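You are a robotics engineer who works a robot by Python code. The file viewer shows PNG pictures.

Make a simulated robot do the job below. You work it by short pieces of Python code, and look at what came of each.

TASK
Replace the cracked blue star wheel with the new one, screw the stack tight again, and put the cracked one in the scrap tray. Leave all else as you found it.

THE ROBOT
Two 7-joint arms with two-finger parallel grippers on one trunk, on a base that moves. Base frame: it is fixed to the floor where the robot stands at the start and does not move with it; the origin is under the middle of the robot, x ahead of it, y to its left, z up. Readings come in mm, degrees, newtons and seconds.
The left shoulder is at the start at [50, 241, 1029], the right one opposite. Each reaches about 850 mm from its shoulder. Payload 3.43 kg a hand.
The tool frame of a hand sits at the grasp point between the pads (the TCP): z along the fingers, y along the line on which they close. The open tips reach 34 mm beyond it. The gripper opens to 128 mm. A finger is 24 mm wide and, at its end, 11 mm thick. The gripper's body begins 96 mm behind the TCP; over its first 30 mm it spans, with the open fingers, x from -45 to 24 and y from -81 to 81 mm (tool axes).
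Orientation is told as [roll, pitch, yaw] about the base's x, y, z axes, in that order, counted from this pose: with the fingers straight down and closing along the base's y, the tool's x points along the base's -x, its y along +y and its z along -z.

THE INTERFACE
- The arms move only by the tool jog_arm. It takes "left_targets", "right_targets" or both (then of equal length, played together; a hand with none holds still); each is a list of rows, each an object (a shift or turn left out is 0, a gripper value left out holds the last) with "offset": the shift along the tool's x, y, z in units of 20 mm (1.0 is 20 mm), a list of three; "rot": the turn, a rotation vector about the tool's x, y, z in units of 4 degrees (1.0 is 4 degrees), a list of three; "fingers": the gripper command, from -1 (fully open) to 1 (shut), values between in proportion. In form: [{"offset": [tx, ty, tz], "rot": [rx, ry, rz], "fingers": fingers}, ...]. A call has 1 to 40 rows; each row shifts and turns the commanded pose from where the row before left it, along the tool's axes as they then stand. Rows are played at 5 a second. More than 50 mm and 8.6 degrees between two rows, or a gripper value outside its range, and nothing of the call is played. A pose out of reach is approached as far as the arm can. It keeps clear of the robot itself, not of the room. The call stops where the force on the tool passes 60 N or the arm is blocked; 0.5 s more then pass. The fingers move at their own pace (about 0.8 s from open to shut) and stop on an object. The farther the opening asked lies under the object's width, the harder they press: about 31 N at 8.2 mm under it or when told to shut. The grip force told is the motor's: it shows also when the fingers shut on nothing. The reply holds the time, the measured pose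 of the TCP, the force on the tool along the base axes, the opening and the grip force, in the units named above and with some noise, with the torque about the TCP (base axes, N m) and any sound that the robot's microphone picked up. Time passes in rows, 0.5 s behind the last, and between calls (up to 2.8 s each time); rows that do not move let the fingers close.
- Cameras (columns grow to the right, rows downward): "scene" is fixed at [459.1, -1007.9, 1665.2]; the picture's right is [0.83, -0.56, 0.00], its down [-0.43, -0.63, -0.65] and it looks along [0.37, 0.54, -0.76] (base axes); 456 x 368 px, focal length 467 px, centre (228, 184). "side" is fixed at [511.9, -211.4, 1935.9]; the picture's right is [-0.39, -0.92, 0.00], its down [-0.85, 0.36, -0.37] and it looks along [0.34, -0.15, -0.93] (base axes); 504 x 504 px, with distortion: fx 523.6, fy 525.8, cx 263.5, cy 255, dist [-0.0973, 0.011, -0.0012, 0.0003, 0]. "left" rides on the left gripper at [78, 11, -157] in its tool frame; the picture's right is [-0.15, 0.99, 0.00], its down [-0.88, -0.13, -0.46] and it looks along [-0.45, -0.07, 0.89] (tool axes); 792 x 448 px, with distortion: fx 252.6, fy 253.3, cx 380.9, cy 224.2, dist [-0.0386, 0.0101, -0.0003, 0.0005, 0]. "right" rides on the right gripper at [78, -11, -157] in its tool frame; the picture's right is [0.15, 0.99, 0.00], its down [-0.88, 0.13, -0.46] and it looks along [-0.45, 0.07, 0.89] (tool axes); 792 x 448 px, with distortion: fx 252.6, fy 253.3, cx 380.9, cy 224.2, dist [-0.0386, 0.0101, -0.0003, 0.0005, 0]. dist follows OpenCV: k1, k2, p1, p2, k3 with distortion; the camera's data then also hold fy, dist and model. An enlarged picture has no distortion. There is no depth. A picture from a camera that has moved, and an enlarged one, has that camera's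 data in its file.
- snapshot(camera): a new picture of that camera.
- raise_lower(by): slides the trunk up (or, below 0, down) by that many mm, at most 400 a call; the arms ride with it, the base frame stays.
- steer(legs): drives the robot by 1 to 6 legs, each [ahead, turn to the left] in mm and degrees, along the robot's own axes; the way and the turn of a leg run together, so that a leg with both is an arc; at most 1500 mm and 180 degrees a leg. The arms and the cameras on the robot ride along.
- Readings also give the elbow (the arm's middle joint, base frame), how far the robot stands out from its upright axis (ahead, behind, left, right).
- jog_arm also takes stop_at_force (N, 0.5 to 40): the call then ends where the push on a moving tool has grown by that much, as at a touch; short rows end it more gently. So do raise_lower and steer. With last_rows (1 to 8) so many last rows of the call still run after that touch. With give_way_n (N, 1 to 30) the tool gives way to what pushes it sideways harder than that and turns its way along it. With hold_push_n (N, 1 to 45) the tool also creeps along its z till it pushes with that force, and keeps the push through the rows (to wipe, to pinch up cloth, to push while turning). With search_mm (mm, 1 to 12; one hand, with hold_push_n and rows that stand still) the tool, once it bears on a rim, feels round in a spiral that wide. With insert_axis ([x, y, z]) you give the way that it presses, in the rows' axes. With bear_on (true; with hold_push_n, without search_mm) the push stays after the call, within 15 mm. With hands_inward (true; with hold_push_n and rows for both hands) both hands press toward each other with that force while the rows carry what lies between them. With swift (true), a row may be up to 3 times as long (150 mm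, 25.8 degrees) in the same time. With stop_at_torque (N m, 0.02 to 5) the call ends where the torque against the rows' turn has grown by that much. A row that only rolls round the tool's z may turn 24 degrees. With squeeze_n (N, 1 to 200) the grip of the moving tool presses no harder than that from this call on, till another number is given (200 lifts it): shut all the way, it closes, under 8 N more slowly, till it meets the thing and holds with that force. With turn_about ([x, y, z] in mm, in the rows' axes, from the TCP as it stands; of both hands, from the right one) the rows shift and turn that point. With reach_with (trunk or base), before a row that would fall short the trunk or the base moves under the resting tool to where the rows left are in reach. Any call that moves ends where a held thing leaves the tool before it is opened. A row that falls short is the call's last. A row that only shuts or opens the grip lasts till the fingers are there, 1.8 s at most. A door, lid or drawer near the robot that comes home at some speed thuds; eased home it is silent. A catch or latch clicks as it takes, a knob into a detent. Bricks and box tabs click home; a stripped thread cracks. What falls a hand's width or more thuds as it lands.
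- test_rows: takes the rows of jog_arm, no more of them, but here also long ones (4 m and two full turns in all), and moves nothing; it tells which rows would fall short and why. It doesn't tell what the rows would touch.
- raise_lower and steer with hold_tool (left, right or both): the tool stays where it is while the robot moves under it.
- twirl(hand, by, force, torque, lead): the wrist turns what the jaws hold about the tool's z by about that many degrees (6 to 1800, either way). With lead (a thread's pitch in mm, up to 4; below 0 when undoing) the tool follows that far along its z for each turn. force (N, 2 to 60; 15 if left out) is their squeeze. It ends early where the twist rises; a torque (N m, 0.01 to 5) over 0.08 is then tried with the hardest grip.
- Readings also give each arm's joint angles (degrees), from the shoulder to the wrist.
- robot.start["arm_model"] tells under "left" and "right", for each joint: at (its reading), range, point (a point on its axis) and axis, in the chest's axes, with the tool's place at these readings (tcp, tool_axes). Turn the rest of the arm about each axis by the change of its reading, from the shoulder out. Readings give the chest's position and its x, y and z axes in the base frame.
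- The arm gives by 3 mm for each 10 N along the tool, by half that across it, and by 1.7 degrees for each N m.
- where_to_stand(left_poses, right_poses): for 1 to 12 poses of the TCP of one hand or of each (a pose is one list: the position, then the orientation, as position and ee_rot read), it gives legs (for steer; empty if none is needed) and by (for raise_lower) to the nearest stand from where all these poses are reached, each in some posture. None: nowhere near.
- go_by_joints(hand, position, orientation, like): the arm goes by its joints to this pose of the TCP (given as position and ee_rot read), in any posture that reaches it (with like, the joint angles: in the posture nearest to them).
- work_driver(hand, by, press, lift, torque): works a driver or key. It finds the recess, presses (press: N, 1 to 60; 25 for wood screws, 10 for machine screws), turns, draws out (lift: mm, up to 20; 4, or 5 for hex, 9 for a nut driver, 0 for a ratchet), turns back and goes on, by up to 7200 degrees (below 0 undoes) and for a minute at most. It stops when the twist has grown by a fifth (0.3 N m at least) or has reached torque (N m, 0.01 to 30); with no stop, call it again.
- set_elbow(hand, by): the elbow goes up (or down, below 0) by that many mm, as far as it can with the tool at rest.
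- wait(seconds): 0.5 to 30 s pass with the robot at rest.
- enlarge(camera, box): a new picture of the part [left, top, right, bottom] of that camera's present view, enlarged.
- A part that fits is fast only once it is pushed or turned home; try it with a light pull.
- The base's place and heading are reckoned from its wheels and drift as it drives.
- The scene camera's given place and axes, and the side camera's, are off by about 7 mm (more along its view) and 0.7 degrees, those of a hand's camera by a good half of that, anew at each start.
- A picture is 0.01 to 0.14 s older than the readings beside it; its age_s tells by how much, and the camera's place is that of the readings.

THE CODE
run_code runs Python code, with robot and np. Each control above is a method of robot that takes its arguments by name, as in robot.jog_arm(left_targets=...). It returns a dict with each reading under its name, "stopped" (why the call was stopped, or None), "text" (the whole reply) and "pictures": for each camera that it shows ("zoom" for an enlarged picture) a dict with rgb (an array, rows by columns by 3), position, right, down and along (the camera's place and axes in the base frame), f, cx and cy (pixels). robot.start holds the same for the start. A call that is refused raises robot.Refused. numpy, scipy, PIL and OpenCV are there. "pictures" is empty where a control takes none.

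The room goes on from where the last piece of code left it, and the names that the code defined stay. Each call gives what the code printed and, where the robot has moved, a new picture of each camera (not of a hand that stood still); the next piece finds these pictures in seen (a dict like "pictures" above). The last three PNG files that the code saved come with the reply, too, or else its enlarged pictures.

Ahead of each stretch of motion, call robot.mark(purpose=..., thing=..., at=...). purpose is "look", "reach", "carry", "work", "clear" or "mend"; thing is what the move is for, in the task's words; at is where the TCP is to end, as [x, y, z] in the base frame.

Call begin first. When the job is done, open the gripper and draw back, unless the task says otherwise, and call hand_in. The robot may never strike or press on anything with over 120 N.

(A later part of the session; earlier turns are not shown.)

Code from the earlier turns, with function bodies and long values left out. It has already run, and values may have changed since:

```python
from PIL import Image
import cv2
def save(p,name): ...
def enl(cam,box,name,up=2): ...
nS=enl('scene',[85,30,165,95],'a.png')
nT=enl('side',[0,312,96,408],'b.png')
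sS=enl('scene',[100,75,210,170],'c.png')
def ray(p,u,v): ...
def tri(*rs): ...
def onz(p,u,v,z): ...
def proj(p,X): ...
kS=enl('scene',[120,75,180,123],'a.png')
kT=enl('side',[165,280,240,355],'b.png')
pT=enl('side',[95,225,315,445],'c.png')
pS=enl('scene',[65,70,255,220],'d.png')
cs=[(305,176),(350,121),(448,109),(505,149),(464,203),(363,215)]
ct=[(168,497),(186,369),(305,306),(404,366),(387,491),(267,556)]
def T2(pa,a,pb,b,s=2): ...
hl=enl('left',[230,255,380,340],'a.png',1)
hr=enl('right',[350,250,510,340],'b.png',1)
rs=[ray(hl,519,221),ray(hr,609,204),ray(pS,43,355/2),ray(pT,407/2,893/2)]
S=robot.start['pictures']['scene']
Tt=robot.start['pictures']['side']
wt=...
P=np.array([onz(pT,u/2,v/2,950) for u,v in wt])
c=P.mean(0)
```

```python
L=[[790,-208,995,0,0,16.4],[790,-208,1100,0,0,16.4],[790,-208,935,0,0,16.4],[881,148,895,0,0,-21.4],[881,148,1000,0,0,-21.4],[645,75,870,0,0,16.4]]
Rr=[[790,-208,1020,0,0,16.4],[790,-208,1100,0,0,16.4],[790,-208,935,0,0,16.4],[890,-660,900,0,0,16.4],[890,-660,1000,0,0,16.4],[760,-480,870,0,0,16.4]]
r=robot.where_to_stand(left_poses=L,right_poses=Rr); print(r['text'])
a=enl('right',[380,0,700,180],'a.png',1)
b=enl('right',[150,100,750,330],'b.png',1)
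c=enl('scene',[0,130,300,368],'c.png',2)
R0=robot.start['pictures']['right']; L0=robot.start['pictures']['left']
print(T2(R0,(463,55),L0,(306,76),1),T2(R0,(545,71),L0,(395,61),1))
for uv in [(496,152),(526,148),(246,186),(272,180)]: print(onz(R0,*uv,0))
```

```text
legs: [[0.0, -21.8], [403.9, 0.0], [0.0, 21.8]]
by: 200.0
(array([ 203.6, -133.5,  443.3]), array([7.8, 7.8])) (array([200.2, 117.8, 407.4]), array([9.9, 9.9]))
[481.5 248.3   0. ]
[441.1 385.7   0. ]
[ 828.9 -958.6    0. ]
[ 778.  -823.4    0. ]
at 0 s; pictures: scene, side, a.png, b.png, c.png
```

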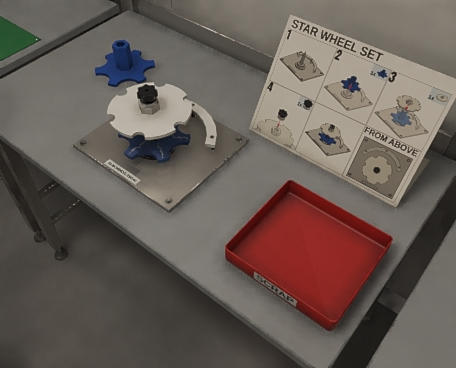

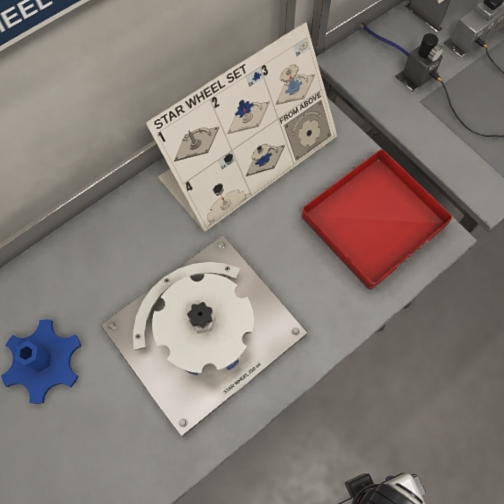

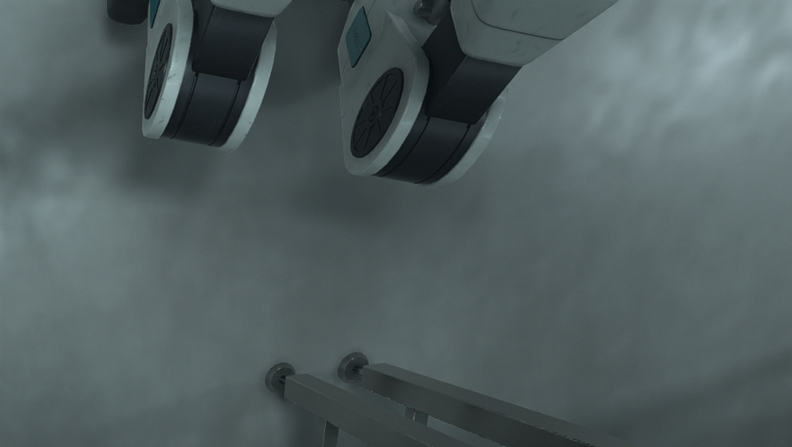

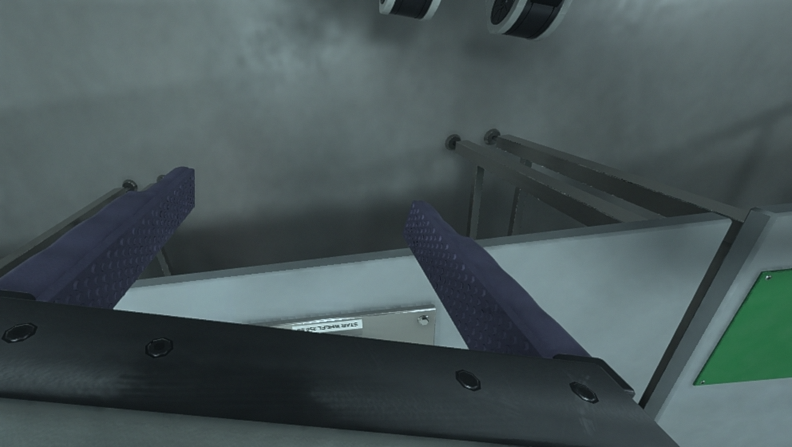

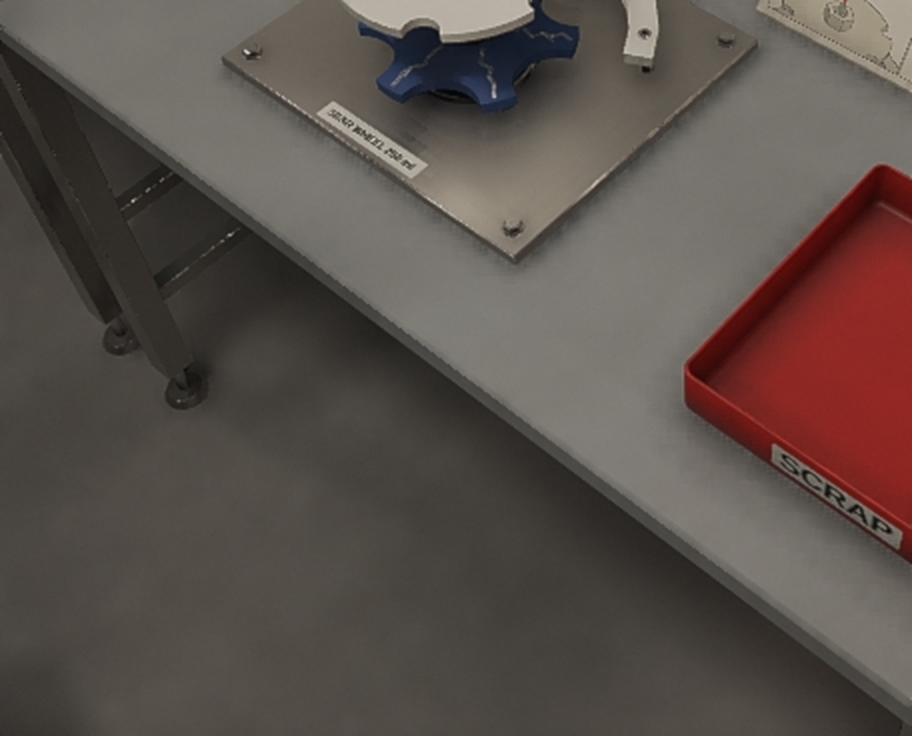

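```python
from scipy.spatial.transform import Rotation as Rot
from scipy.optimize import least_squares
AM=robot.start['arm_model']
R_DOWN=np.diag([-1.,1,-1])
def ori(rpy): return Rot.from_euler('xyz',rpy,degrees=True).as_matrix()@R_DOWN
def rodr(a,t):
    K=np.array([[0,-a[2],a[1]],[a[2],0,-a[0]],[-a[1],a[0],0]]); return np.eye(3)+np.sin(t)*K+(1-np.cos(t))*K@K
def fk(h,q,pts=False):
    m=AM[h]; R=np.eye(3); t=np.zeros(3); P=[]
    for i in range(7):
        a=np.array(m['axis'][i]);a=a/np.linalg.norm(a);p=np.array(m['point'][i])
        P.append(R@p+t)
        Ri=rodr(a,np.radians(q[i]-m['at'][i])); t=R@(p-Ri@p)+t; R=R@Ri
    out=R@np.array(m['tcp'])+t, R@np.array(m['tool_axes']).T
    return (*out,np.array(P)) if pts else out
def ik(h,p,R,q0,w=0.3):
    rg=np.array(AM[h]['range']); mid=rg.mean(1); half=(rg[:,1]-rg[:,0])/2
    def f(q):
        pp,RR=fk(h,q)
        return np.r_[pp-p,200*Rot.from_matrix(RR@R.T).as_rotvec(),w*((q-mid)/half)**3]
    s=least_squares(f,np.clip(q0,rg[:,0]+.5,rg[:,1]-.5),bounds=(rg[:,0],rg[:,1]),max_nfev=60)
    return s.x,np.linalg.norm(s.fun[:6])
import time
t0=time.time()
for (x0,y0,hd,z0) in [(379,-154,0,1230),(350,-220,0,1180),(350,-220,0,1100),(360,-230,5,1150)]:
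    print('stand',x0,y0,hd,z0,'edge dist',488-(x0*.959+y0*.282))
    Rb=Rot.from_euler('z',hd,degrees=True).as_matrix()
    for h,PP in (('left',L),('right',Rr)):
        for ps in PP:
            q,e=ik(h,Rb.T@(np.array(ps[:3])-[x0,y0,z0]),Rb.T@ori(ps[3:]),np.array(robot.start[h+'_joint angles']),w=1)
            print(' ',h,ps,q,round(e,1))
print(time.time()-t0)
```

```text
stand 379 -154 0 1230 edge dist 167.96699999999998
  left [790, -208, 995, 0, 0, 16.4] [  99.8    3.  -100.9   88.1  -79.8   80.1  -80.3] 0.0
  left [790, -208, 1100, 0, 0, 16.4] [114.2   2.7 -99.3  84.6 -65.1  84.9 -84.9] 0.0
  left [790, -208, 935, 0, 0, 16.4] [  90.8    2.8 -101.5   87.   -88.6   78.6  -79.6] 0.0
  left [881, 148, 895, 0, 0, -21.4] [  82.6   50.4  -97.1   88.   -94.4   77.  -163.1] 0.0
  left [881, 148, 1000, 0, 0, -21.4] [  96.4   52.   -98.    91.   -86.1   87.  -162.8] 0.0
  left [645, 75, 870, 0, 0, 16.4] [  63.4   64.7  -93.5  139.4 -118.6   81.2  -86.3] 0.0
  right [790, -208, 1020, 0, 0, 16.4] [ -66.   147.    68.4  114.6  -75.3   65.7 -120.5] 43.7
  right [790, -208, 1100, 0, 0, 16.4] [ -66.   147.    81.7  110.1  -70.    80.  -121.1] 36.9
  right [790, -208, 935, 0, 0, 16.4] [ -66.   147.    53.9  118.   -82.5   49.  -119.4] 65.3
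  right [890, -660, 900, 0, 0, 16.4] [ -66.   123.3   33.6   81.7  -80.4   54.5 -172. ] 44.3
  right [890, -660, 1000, 0, 0, 16.4] [ -66.   115.9   56.2   82.7  -86.7   77.4 -172. ] 46.3
  right [760, -480, 870, 0, 0, 16.4] [ -58.2  129.8   21.8  114.6  -86.6   43.8 -145.7] 0.0
stand 350 -220 0 1180 edge dist 214.39
  left [790, -208, 995, 0, 0, 16.4] [ 106.9   13.6 -101.7   91.3  -73.6   82.4  -88.7] 0.0
  left [790, -208, 1100, 0, 0, 16.4] [ 120.    12.1 -100.9   84.5  -60.5   89.2  -94.2] 0.0
  left [790, -208, 935, 0, 0, 16.4] [  98.6   13.7 -102.1   92.   -81.9   79.8  -86.8] 0.0
  left [881, 148, 895, 0, 0, -21.4] [  90.4   53.2  -99.6   80.7  -90.    80.5 -172. ] 9.6
  left [881, 148, 1000, 0, 0, -21.4] [  94.5   53.5  -86.6   80.7  -90.    96.9 -172. ] 10.8
  left [645, 75, 870, 0, 0, 16.4] [  66.5   78.2  -82.9  136.9 -104.9   82.7 -104.3] 0.0
  right [790, -208, 1020, 0, 0, 16.4] [ -66.   147.    75.6  111.3  -72.8   64.3 -121.5] 85.7
  right [790, -208, 1100, 0, 0, 16.4] [ -66.   147.    87.3  106.9  -68.9   75.7 -122.1] 85.2
  right [790, -208, 935, 0, 0, 16.4] [ -66.   147.    62.7  115.2  -78.5   50.6 -120.6] 99.2
  right [890, -660, 900, 0, 0, 16.4] [ -66.   128.7   42.5   79.3  -75.1   63.9 -172. ] 30.4
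  right [890, -660, 1000, 0, 0, 16.4] [ -66.   124.2   62.9   77.8  -80.7   84.3 -172. ] 30.8
  right [760, -480, 870, 0, 0, 16.4] [ -59.2  136.1   35.1  113.5  -79.9   52.8 -140.9] 0.0
stand 350 -220 0 1100 edge dist 214.39
  left [790, -208, 995, 0, 0, 16.4] [ 117.1   12.6 -101.    86.7  -63.4   87.3  -92.7] 0.0
  left [790, -208, 1100, 0, 0, 16.4] [ 128.5    9.1 -101.    74.4  -52.4   96.6  -99.9] 0.0
  left [790, -208, 935, 0, 0, 16.4] [ 109.6   13.4 -101.5   90.5  -70.9   83.4  -89.6] 0.0
  left [881, 148, 895, 0, 0, -21.4] [  93.5   53.8  -89.6   81.2  -90.    93.1 -172. ] 10.2
  left [881, 148, 1000, 0, 0, -21.4] [  99.1   50.7  -79.    76.8  -90.   108.1 -172. ] 14.3
  left [645, 75, 870, 0, 0, 16.4] [  87.8   79.8  -86.2  139.   -89.    91.4 -104.3] 0.0
  right [790, -208, 1020, 0, 0, 16.4] [ -66.   147.    87.3  106.9  -68.9   75.7 -122.1] 85.2
  right [790, -208, 1100, 0, 0, 16.4] [ -58.4  147.    90.   102.1  -61.3   80.4 -124.5] 93.9
  right [790, -208, 935, 0, 0, 16.4] [ -66.   147.    74.9  111.6  -73.1   63.5 -121.5] 86.1
  right [890, -660, 900, 0, 0, 16.4] [ -66.   124.5   59.2   78.4  -79.9   80.6 -172. ] 30.3
  right [890, -660, 1000, 0, 0, 16.4] [ -66.   124.8   77.1   73.9  -83.5   98.  -172. ] 35.1
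  right [760, -480, 870, 0, 0, 16.4] [ -49.4  132.2   39.9  115.2  -71.9   64.3 -144.8] 0.0
stand 360 -230 5 1150 edge dist 207.62
  left [790, -208, 995, 0, 0, 16.4] [ 110.8    9.  -100.7   88.2  -69.1   83.8  -92.5] 0.0
  left [790, -208, 1100, 0, 0, 16.4] [123.2   7.1 -99.7  79.3 -56.8  91.5 -98.8] 0.0
  left [790, -208, 935, 0, 0, 16.4] [ 102.7    9.3 -101.4   90.1  -77.3   80.9  -90. ] 0.0
  left [881, 148, 895, 0, 0, -21.4] [  92.3   47.7  -97.2   79.2  -90.    84.2 -172. ] 15.3
  left [881, 148, 1000, 0, 0, -21.4] [  96.7   46.9  -84.9   77.6  -90.    99.8 -172. ] 18.1
  left [645, 75, 870, 0, 0, 16.4] [  80.    74.   -89.6  135.7  -98.5   85.6 -106.6] 0.0
  right [790, -208, 1020, 0, 0, 16.4] [ -66.   147.    80.7  109.5  -70.7   73.4 -116.9] 64.8
  right [790, -208, 1100, 0, 0, 16.4] [ -63.7  147.    90.   104.7  -65.7   83.  -117.9] 69.1
  right [790, -208, 935, 0, 0, 16.4] [ -66.   147.    67.4  113.9  -75.9   59.3 -116.1] 72.9
  right [890, -660, 900, 0, 0, 16.4] [ -66.   115.8   53.6   84.2  -81.6   76.  -172. ] 18.7
  right [890, -660, 1000, 0, 0, 16.4] [ -66.   114.5   72.    82.1  -83.9   94.4 -172. ] 20.9
  right [760, -480, 870, 0, 0, 16.4] [ -49.   128.8   29.9  121.7  -80.2   56.3 -137.2] 0.0
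1.7082695960998535
at 0 s; pictures: none, as the robot has not moved
```

```python
def simlegs(legs,x=4.5,y=-3.6,h=0.1):
    for d,t in legs:
        for k in range(200):
            h+=t/400; x+=d/200*np.cos(np.radians(h)); y+=d/200*np.sin(np.radians(h)); h+=t/400
    return x,y,h
legs=[[40,-41.5],[315,0],[40,41.5]]
print(simlegs(legs))
robot.mark(purpose='reach',thing='black knob of the star wheel stack',at=[680,-181,1199])
r=robot.raise_lower(by=110); print(r['stopped'],r['left_position'],r['right_position'])
r=robot.steer(legs=legs); print(r['text'])
last=r
```

```text
(np.float64(314.019492062171), np.float64(-239.5132406903903), 0.09999999999999894)
None [368.7, 56.2, 1198.0] [402.4, -320.8, 1180.3]
t: 8.0
left_position: [681.9, -176.6, 1197.3]
left_ee_rot: [0.0, 0.0, 0.3]
left_wrist_force: [0.6, -0.2, -0.5]
left_moment: [0.02, 0.01, -0.01]
left_grip_width: 128.0
left_grasp_force: 0.2
left_joint angles: [120.5, 17.5, -73.1, 86.5, -59.5, 115.2, -99.5]
left_elbow: [621.2, 84.6, 1297.2]
right_position: [717.5, -553.9, 1181.7]
right_ee_rot: [0.1, -0.1, 0.2]
right_wrist_force: [-0.5, 0.3, 0.4]
right_moment: [0.02, 0.03, -0.01]
right_grip_width: 128.1
right_grasp_force: 0.0
right_joint angles: [-18.6, 135.4, 40.1, 91.1, -46.5, 99.9, -151.3]
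right_elbow: [456.8, -684.8, 1353.6]
trunk travel left (down, up): [-310.0, 91.0]
robot x, y, heading: [315.6, -231.8, 0.4]
stands out: [448.0, 280.0, 382.0, 524.0]
chest position: [314.5, -234.2, 1138.6]
chest axes: [[1.0, 0.0056, 0.0002], [-0.0056, 1.0, 0.0003], [-0.0002, -0.0003, 1.0]]
at 8 s; pictures: scene, right, left, side
```

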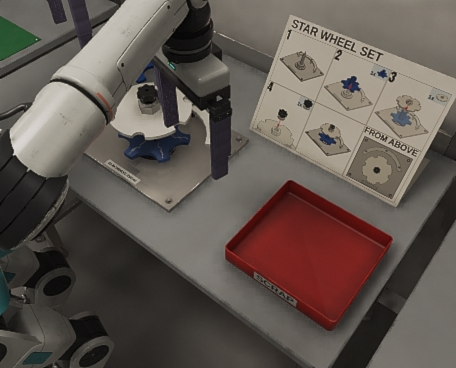

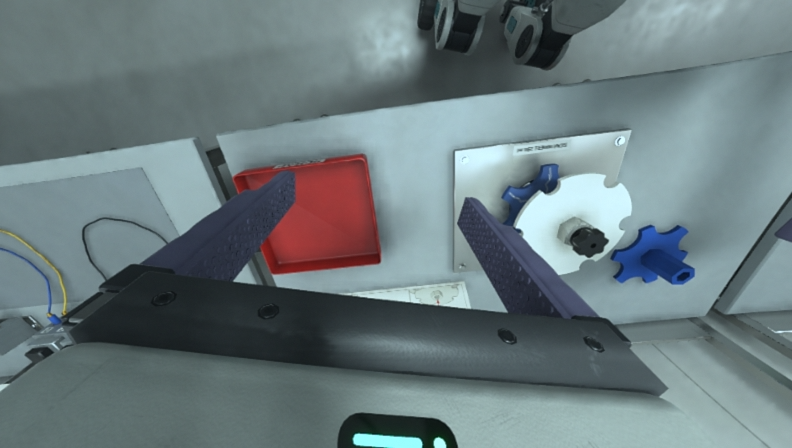

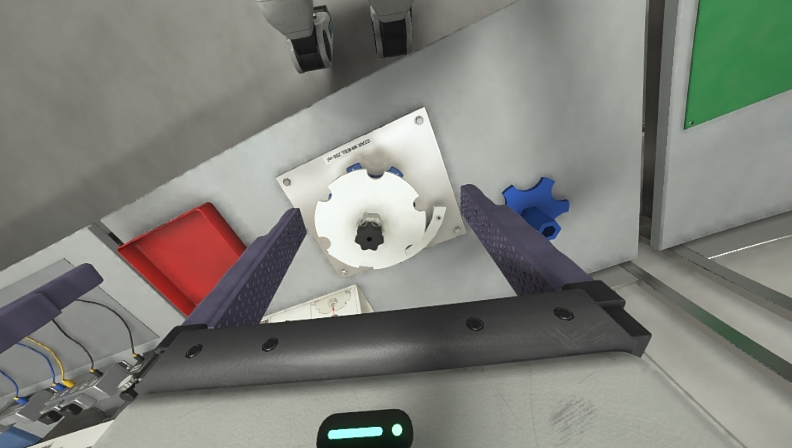

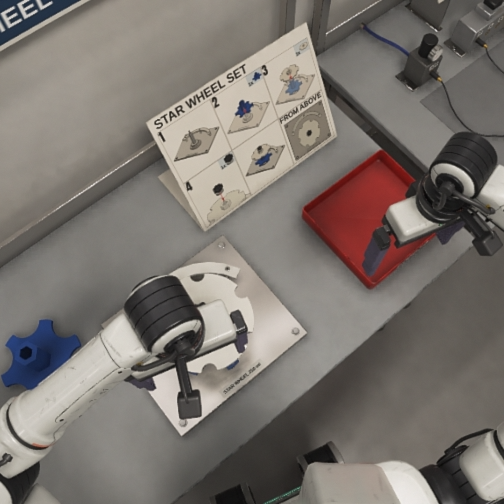

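```python
def enl(cam,box,name,up=1):
    r=robot.enlarge(camera=cam,box=[int(b) for b in box])
    p=r['pictures']['zoom']
    p['cam']=cam; p['reply']={k:v for k,v in r.items() if k!='pictures'}; p['last']={k:v for k,v in last.items() if k!='pictures'}
    im=Image.fromarray(p['rgb'])
    if up!=1: im=im.resize((im.width*up,im.height*up),Image.LANCZOS)
    if name: im.save(name)
    return p
L1=enl('left',[215,100,535,281],'a.png',2)
R1=enl('right',[430,120,720,290],'b.png',2)
L1n=enl('left',[465,168,605,247],'c.png',2)
print(L1['reply'])
print({k:v for k,v in L1.items() if k not in('rgb','reply','last')})
```

```text
{'stopped': None, 'text': '2.42 times; it has an f, cx and cy of its own', '2.42 times; it has an f, cx and cy of its own': ''}
{'position': array([ 604.8, -165.9, 1356. ]), 'right': array([0.1, 1. , 0. ]), 'down': array([ 0.9, -0.1,  0.5]), 'along': array([ 0.5, -0.1, -0.9]), 'f': 611.9, 'cx': 411.2, 'cy': 307.0, 'age_s': 0.02, 'cam': 'left'}
at 8 s; pictures: a.png, b.png, c.png
```

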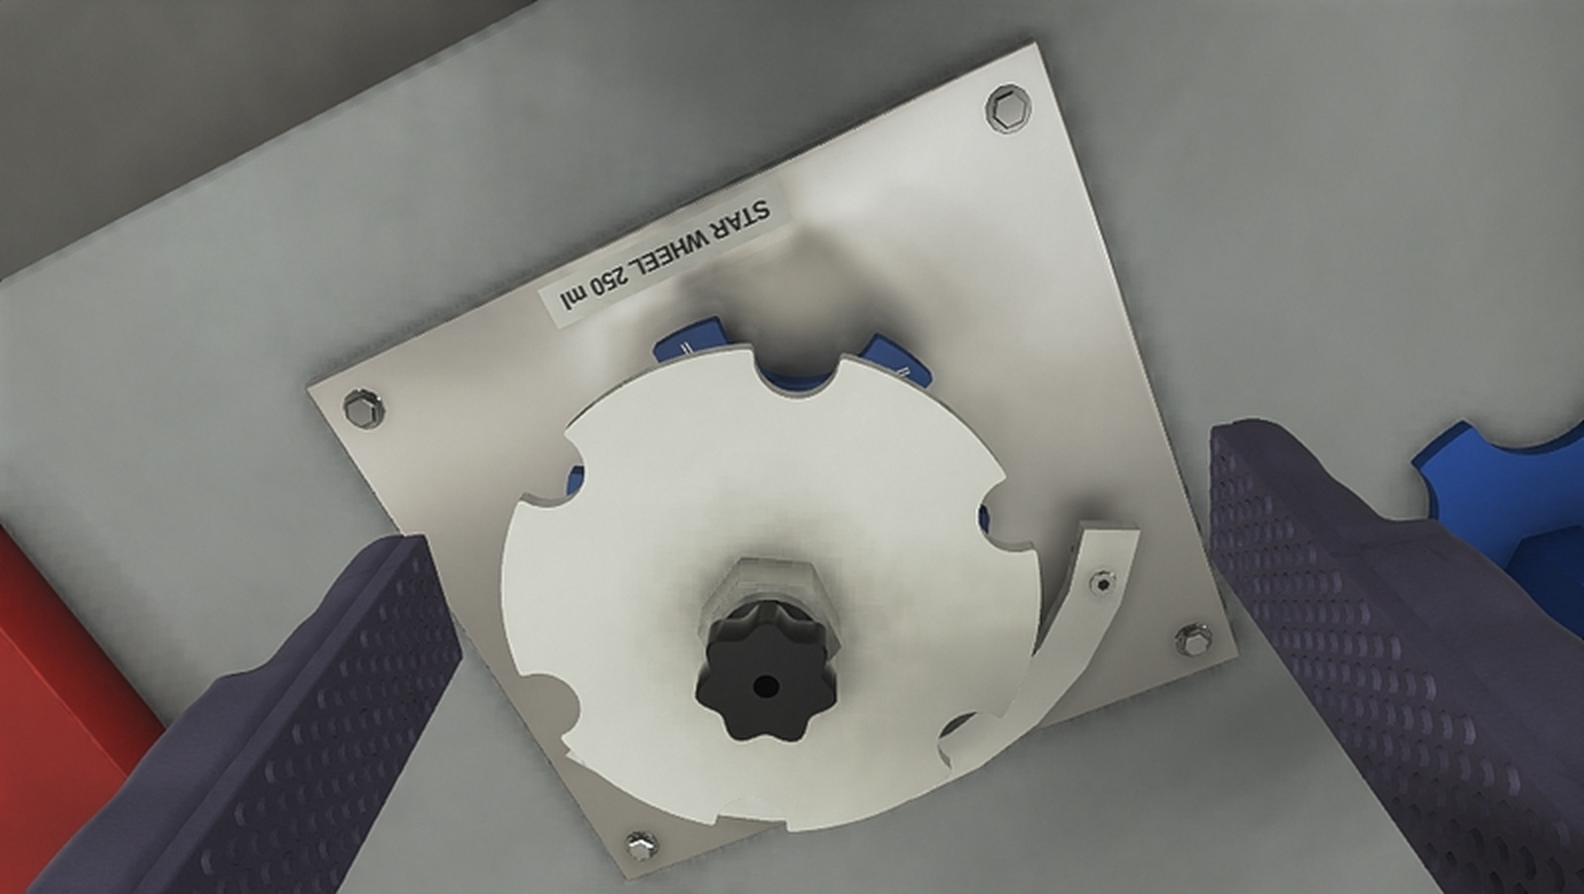

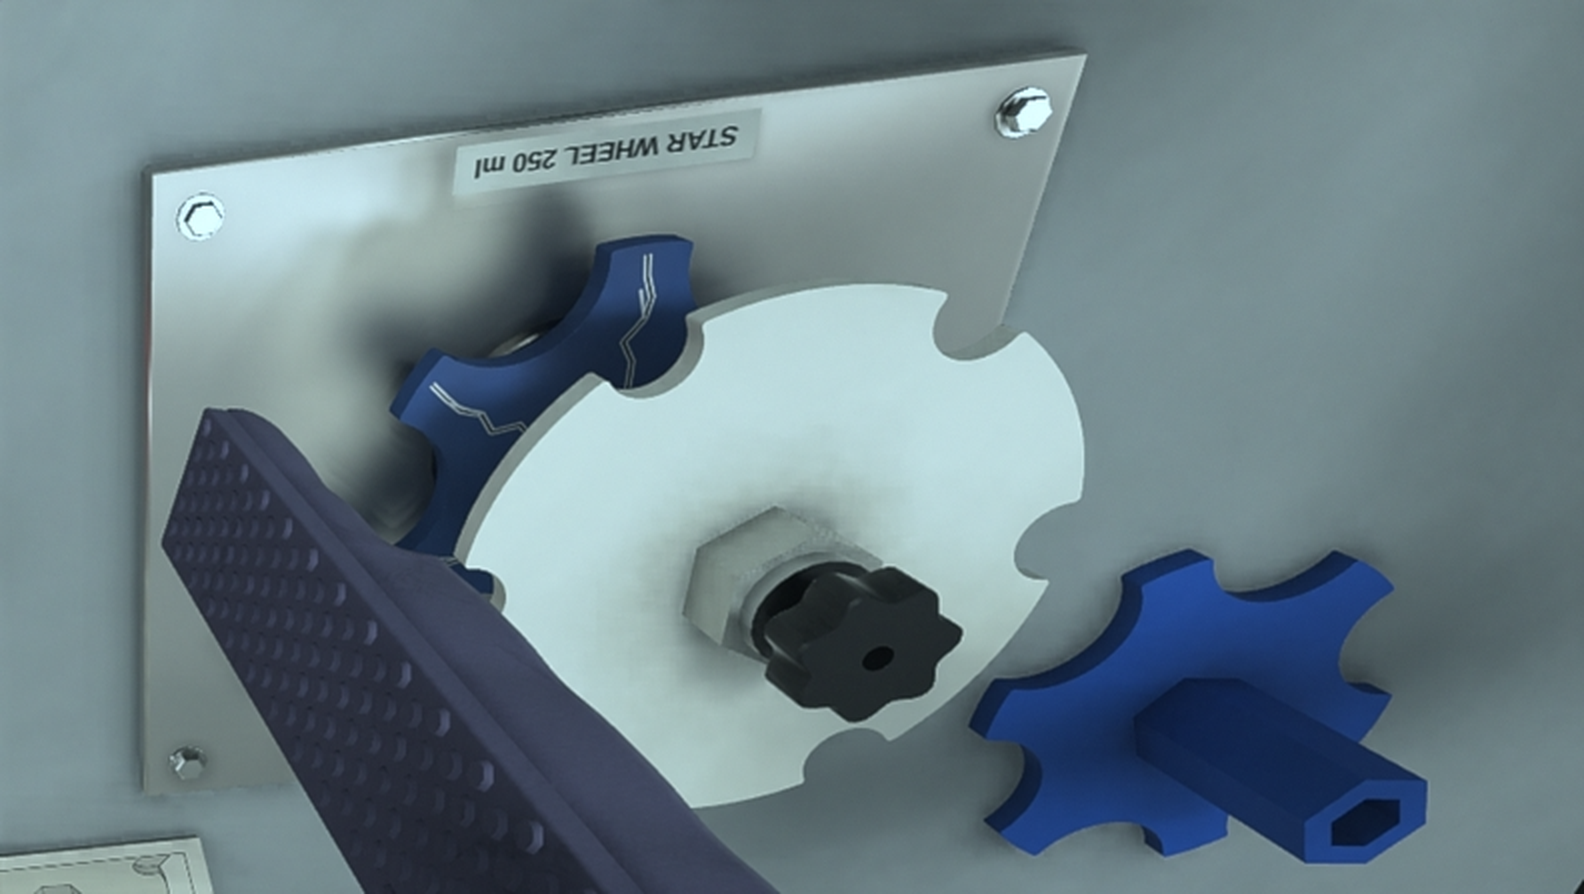

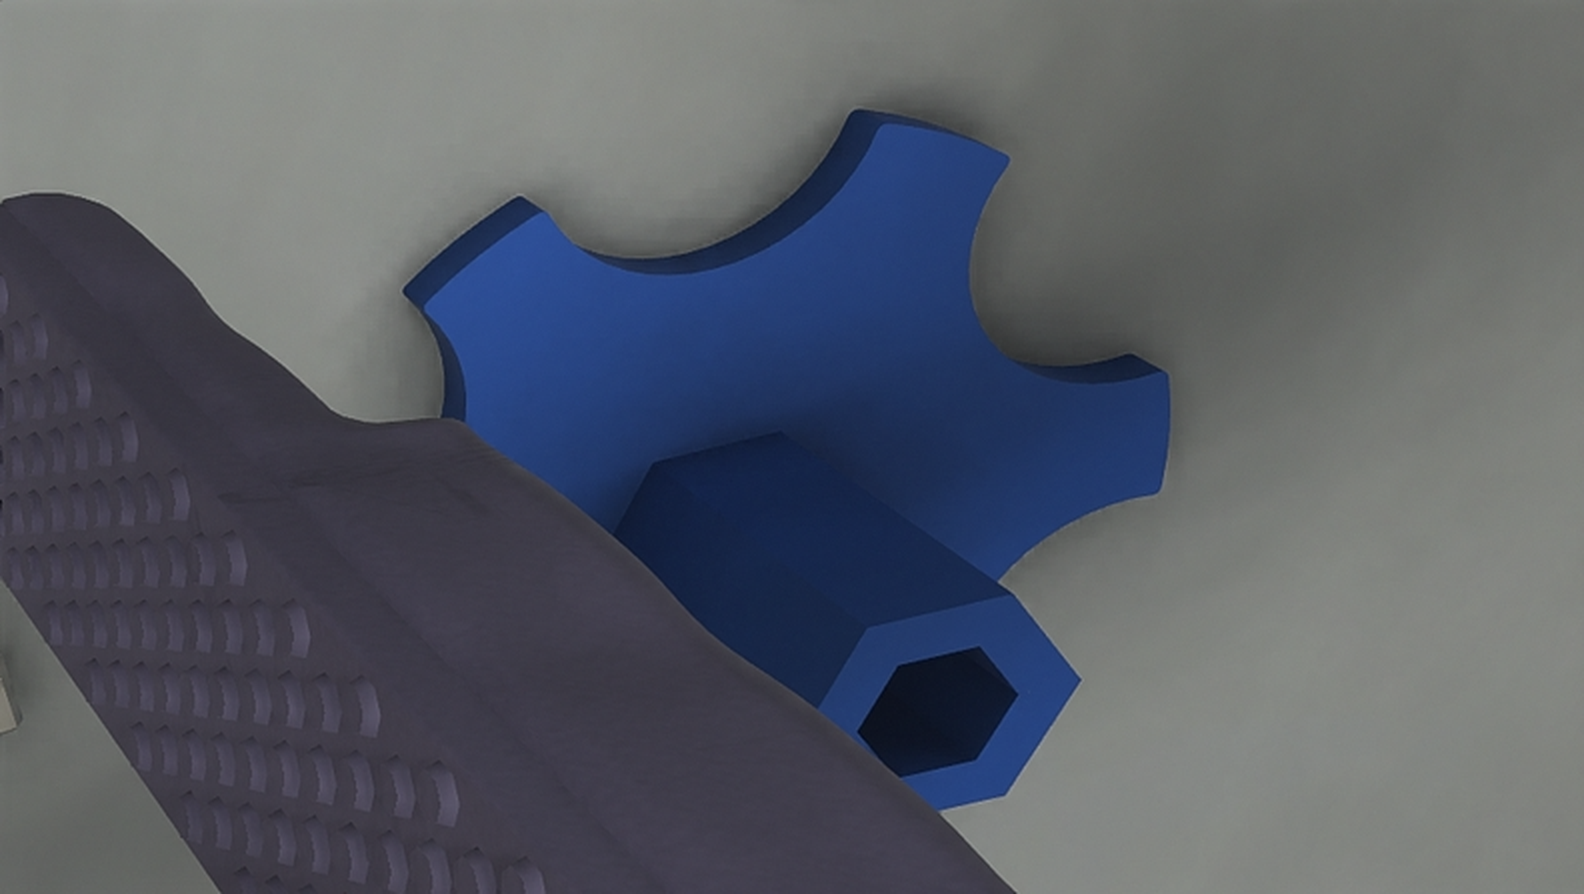

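```python
def camR(p): 
    M=np.stack([p['right'],p['down'],p['along']],1); U,_,Vt=np.linalg.svd(M); return U@Vt
# nominal hand-eye
HE={}
for h,s in (('left',1),('right',-1)):
    out=[]
    for rep,p in ((robot.start,robot.start['pictures'][h]),(last,seen[h])):
        Rt=ori(rep[h+'_ee_rot']); out.append((Rt.T@(p['position']-np.array(rep[h+'_position'])),Rt.T@camR(p)))
    print(h,[np.round(o[0],2).tolist() for o in out],[np.round(o[1],4).tolist() for o in out])
    HE[h]=out[0]
print(seen['left']['position'],L1['position'],L1n['position'],seen['right']['position'],R1['position'])
s1=robot.snapshot(camera='left'); print(s1['text'],s1['pictures']['left']['position'])
```

```text
left [[76.7, 11.73, -158.03], [77.04, 11.1, -158.7]] [[[-0.1496, -0.8807, -0.4495], [0.9887, -0.1329, -0.0687], [0.0008, -0.4547, 0.8906]], [[-0.146, -0.88, -0.452], [0.9893, -0.1309, -0.0647], [-0.0022, -0.4567, 0.8896]]]
right [[79.9, -11.6, -156.8], [77.67, -10.46, -155.55]] [[[0.1445, -0.8806, -0.4513], [0.9895, 0.1284, 0.0663], [-0.0004, -0.4561, 0.8899]], [[0.1477, -0.8805, -0.4505], [0.989, 0.133, 0.0644], [0.0033, -0.455, 0.8905]]]
[ 604.8 -165.9 1356. ] [ 604.8 -165.9 1356. ] [ 604.8 -165.9 1356. ] [ 639.6 -564.9 1337.1] [ 639.6 -564.9 1337.1]
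taken [ 604.8 -165.9 1356. ]
at 8 s; pictures: none, as the robot has not moved
```

```python
def orth(M):
    U,_,Vt=np.linalg.svd(M); return U@Vt
HE={h:(np.array([78,11.3*s,-157.]),orth(np.array([[-0.146*s,-0.8804,-0.4512],[0.9893,-0.130*s,-0.0667*s],[0,-0.4561,0.8899]]))) for h,s in (('left',1),('right',-1))}
for p in (pS,kS,sS,nS): p['cam']='scene'
for p in (pT,kT,nT): p['cam']='side'
OBS=[]  # (pic, poseid, name, u, v, sigma_px)
def add(p,pid,name,u,v,s=2,sig=0.8): OBS.append((p,pid,name,(u+.5)/s-.5,(v+.5)/s-.5,sig))
PAR=dict(c=np.array([790.,-205]),th=np.array([16.4]),zk=np.array([1003.]),zw=np.array([950.]),rw=np.array([98.5]),dw=np.array([9.]),
         bolt=np.array([-112.,150,151,-151,830]),n=np.array([881.,151]),thn=np.array([38.6]),zn=np.array([900.]),rn=np.array([25.4,14.5]),znd=np.array([822.]),
         zh=np.array([970.]),rh=np.array([25.4]),tip=np.array([12.,34]))
PRI={'tip':(np.array([12.,34]),np.array([1.5,0.7]))}
for c in ('left','right'): PAR['cam_'+c]=np.zeros(6); PRI['cam_'+c]=(np.zeros(6),np.array([2.5,2.5,3.5,.3,.3,.3]))
for c in ('scene','side'): PAR['cam_'+c]=np.zeros(6); PRI['cam_'+c]=(np.zeros(6),np.array([9,9,14,.6,.6,.6]))
def pol(c,r,a,z): return np.array([c[0]+r*np.cos(np.radians(a)),c[1]+r*np.sin(np.radians(a)),z])
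def point(P,name):
    k=name[0]
    if k=='knob': return np.r_[P['c'],P['zk']]
    if k=='w': i=name[1]; return pol(P['c'],P['rw'][0],P['th'][0]+30+60*(i//2)+(P['dw'][0] if i%2 else -P['dw'][0]),P['zw'][0])
    if k=='wh': return pol(P['c'],P['rh'][0],P['th'][0]+60*name[1],P['zh'][0])
    if k=='wb': return pol(P['c'],P['rh'][0],P['th'][0]+60*name[1],P['zw'][0])
    if k=='bolt':
        b=P['bolt']; u=b[0] if name[1][0]=='N' else b[1]; v=b[2] if name[1][1]=='L' else b[3]; a=np.radians(P['thp'][0])
        return np.array([P['c'][0]+u*np.cos(a)-v*np.sin(a),P['c'][1]+u*np.sin(a)+v*np.cos(a),b[4]])
    if k=='no': return pol(P['n'],P['rn'][0],P['thn'][0]+60*name[1],P['zn'][0])
    if k=='ni': return pol(P['n'],P['rn'][1],P['thn'][0]+60*name[1],P['zn'][0])
    if k=='nb': return pol(P['n'],P['rn'][0],P['thn'][0]+60*name[1],P['znd'][0])
    if k=='free': return P[name[1]]
    return EXTRA[k](P,name)
EXTRA={}
PAR['thp']=np.array([16.4])
def corr(P,p,pid=None):
    R=p.setdefault('_R',camR(p)); o=np.array(p['position'],float)
    d=P['cam_'+p['cam']]
    if pid is not None: d=d+P['pose_'+pid]
    return o+R@d[:3], R@Rot.from_rotvec(np.radians(d[3:])).as_matrix()
def cp(p,pid=None):
    o,R=corr(PAR,p,pid); q=dict(p); q.update(position=o,right=R[:,0],down=R[:,1],along=R[:,2]); return q
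def camtool(P,h):
    o,R=HE[h]; d=P['cam_'+h]; return o+R@d[:3], R@Rot.from_rotvec(np.radians(d[3:])).as_matrix()
def tp(p):
    o,R=camtool(PAR,p['cam']); q=dict(p); q.update(position=o,right=R[:,0],down=R[:,1],along=R[:,2]); return q
def newpose(pid):
    PAR['pose_'+pid]=np.zeros(6); PRI['pose_'+pid]=(np.zeros(6),np.array([.7,.7,.7,.08,.08,.08]))
def auto(p,pid,kind,n,pts,s=2,sig=0.8):
    uv=proj(cp(p,pid),[point(PAR,(kind,i)) for i in range(n)])*s; pts=np.array(pts,float)
    best=None
    for j in range(n):
        sh=pts[0]-uv[j]; D=np.linalg.norm(pts[:,None]-(uv+sh)[None],axis=2); e=D.min(1).mean()+0.05*np.linalg.norm(sh)
        if best is None or e<best[0]: best=(e,D.argmin(1))
    for (u,v),i in zip(pts,best[1]): add(p,pid,(kind,int(i)),u,v,s,sig)
def resid(P):
    out=[]; cache={}
    for p,pid,name,u,v,sig in OBS:
        if name[0]=='tip':
            o,R=camtool(P,p['cam']); X=np.array([name[1]*P['tip'][0],name[2],P['tip'][1]])
        else:
            if id(p) not in cache: cache[id(p)]=corr(P,p,pid)
            o,R=cache[id(p)]; X=point(P,name)
        c=R.T@(X-o); out+= [(p['f']*c[0]/c[2]+p['cx']-.5-u)/sig,(p['f']*c[1]/c[2]+p['cy']-.5-v)/sig]
    return np.array(out)
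def solve(show=True):
    keys=list(PAR); sz=np.cumsum([0]+[len(PAR[k]) for k in keys])
    un=lambda x:{k:x[sz[i]:sz[i+1]] for i,k in enumerate(keys)}
    def f(x):
        P=un(x); return np.r_[resid(P),np.concatenate([(P[k]-m)/s for k,(m,s) in PRI.items()])]
    s=least_squares(f,np.concatenate([PAR[k] for k in keys]),loss='soft_l1',f_scale=2,max_nfev=25,x_scale='jac')
    PAR.update(un(s.x)); sd=un(np.sqrt(np.diag(np.linalg.pinv(s.jac.T@s.jac))))
    r=resid(PAR).reshape(-1,2); print('rms',np.sqrt((r**2).mean()))
    for o,e in zip(OBS,r):
        if np.abs(e).max()>2.5: print(' bad',o[0]['cam'],o[1],o[2],e)
    if show:
        for k in keys: print(k,np.round(PAR[k],2).tolist(),'+-',np.round(sd[k],2).tolist())
newpose('L1');newpose('R1')
add(kS,None,('knob',),406,233);add(kT,None,('knob',),473,454);add(L1,'L1',('knob',),765,686);add(R1,'R1',('knob',),878,657)
for nme,uv in dict(NL=(86,355),NR=(497,630),FR=(834,334)).items(): add(pS,None,('bolt',nme),*uv)
for nme,uv in dict(NL=(407,893),NR=(917,476),FR=(585,88),FL=(87,453)).items(): add(pT,None,('bolt',nme),*uv)
for nme,uv in dict(NL=(1008,108),NR=(361,411),FR=(640,848),FL=(1194,642)).items(): add(L1,'L1',('bolt',nme),*uv)
for nme,uv in dict(NL=(1031,107),NR=(204,217),FR=(186,767)).items(): add(R1,'R1',('bolt',nme),*uv)
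auto(pT,None,'w',12,wt)
auto(L1,'L1','w',12,[(752,348),(842,359),(1005,476),(1032,549),(1003,716),(951,768),(787,830),(716,825),(562,738),(519,675),(521,502),(565,433)])
auto(R1,'R1','w',12,[(701,322),(947,294),(1025,333),(1081,499),(1047,580),(889,740),(803,784),(609,381),(465,568)])
auto(sS,None,'w',12,[(87,303),(108,368),(276,470),(378,481),(616,423),(685,365),(705,157),(541,67),(449,58),(233,108),(161,156)])
auto(nS,None,'no',6,cs);auto(nT,None,'no',6,ct)
auto(nT,None,'ni',6,[(219,467),(229,396),(296,359),(353,392),(343,464),(276,501)])
auto(L1n,'L1','ni',6,[(898,665),(979,646),(1018,694),(976,759),(899,777),(858,732)])
auto(L1n,'L1','no',6,[(867,628),(1012,594),(1081,680),(1005,795)])
auto(R1,'R1','no',6,[(1305,823),(1366,783),(1426,781),(1425,822),(1366,862),(1306,862)])
auto(nS,None,'nb',6,[(360,424),(415,465),(511,452),(551,398)])
auto(nT,None,'nb',6,[(419,619),(531,557),(546,438)])
auto(kS,None,'wh',6,[(273,392),(313,490),(480,505),(597,421)])
auto(kS,None,'wb',6,[(332,591),(494,607),(611,524)])
auto(kT,None,'wh',6,[(428,680),(610,652),(675,500)])
auto(R1,'R1','wb',6,[(775,506),(697,548),(683,612)])
add(L1,'L1',('tip',1,-64),424,535,sig=2);add(L1,'L1',('tip',-1,-64),462,657,sig=2);add(L1,'L1',('tip',1,64),1211,430,sig=2);add(L1,'L1',('tip',-1,64),1211,567,sig=2)
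add(R1,'R1',('tip',1,64),207,409,sig=2);add(R1,'R1',('tip',-1,64),162,543,sig=2)
t0=time.time();solve();print(time.time()-t0)
Lf1=enl('left',[235,185,367,260],'a.png',2);Lf2=enl('left',[405,160,537,235],'b.png',2);Rf=enl('right',[220,150,352,225],'c.png',2)
```

```text
rms 0.8056213589404824
 bad right R1 ('bolt', 'NL') [-0.1  2.8]
 bad side None ('wh', 4) [ 0.6 -6.7]
c [799.53, -210.14] +- [1.04, 0.95]
th [16.08] +- [0.16]
zk [1004.48] +- [1.62]
zw [951.93] +- [1.73]
rw [97.81] +- [0.37]
dw [8.88] +- [0.06]
bolt [-110.56, 149.96, 149.95, -150.29, 834.39] +- [0.51, 0.94, 0.75, 0.65, 2.23]
n [891.26, 144.17] +- [1.91, 2.37]
thn [38.16] +- [0.22]
zn [904.14] +- [2.32]
rn [25.33, 14.29] +- [0.14, 0.12]
znd [828.57] +- [2.58]
zh [971.91] +- [1.69]
rh [25.21] +- [0.14]
tip [11.68, 33.57] +- [0.3, 0.73]
cam_left [0.02, -5.38, 2.52, 0.23, 0.16, -0.11] +- [0.65, 0.74, 1.18, 0.16, 0.14, 0.14]
cam_right [-0.34, 1.14, 12.38, -0.25, 0.05, 0.05] +- [0.71, 0.72, 2.01, 0.13, 0.14, 0.15]
cam_scene [5.86, 2.66, 2.25, 0.3, 0.32, 0.62] +- [2.23, 1.86, 3.84, 0.1, 0.12, 0.13]
cam_side [-2.79, -3.61, 4.37, 0.01, 0.3, 0.07] +- [2.38, 2.1, 3.32, 0.12, 0.15, 0.14]
thp [16.06] +- [0.16]
pose_L1 [-0.09, -0.17, -0.3, 0.01, 0.0, 0.02] +- [0.7, 0.65, 0.71, 0.08, 0.08, 0.08]
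pose_R1 [0.03, 0.15, 0.27, -0.02, 0.01, 0.0] +- [0.69, 0.64, 0.71, 0.08, 0.08, 0.08]
1.1430385112762451
at 8 s; pictures: a.png, b.png, c.png
```

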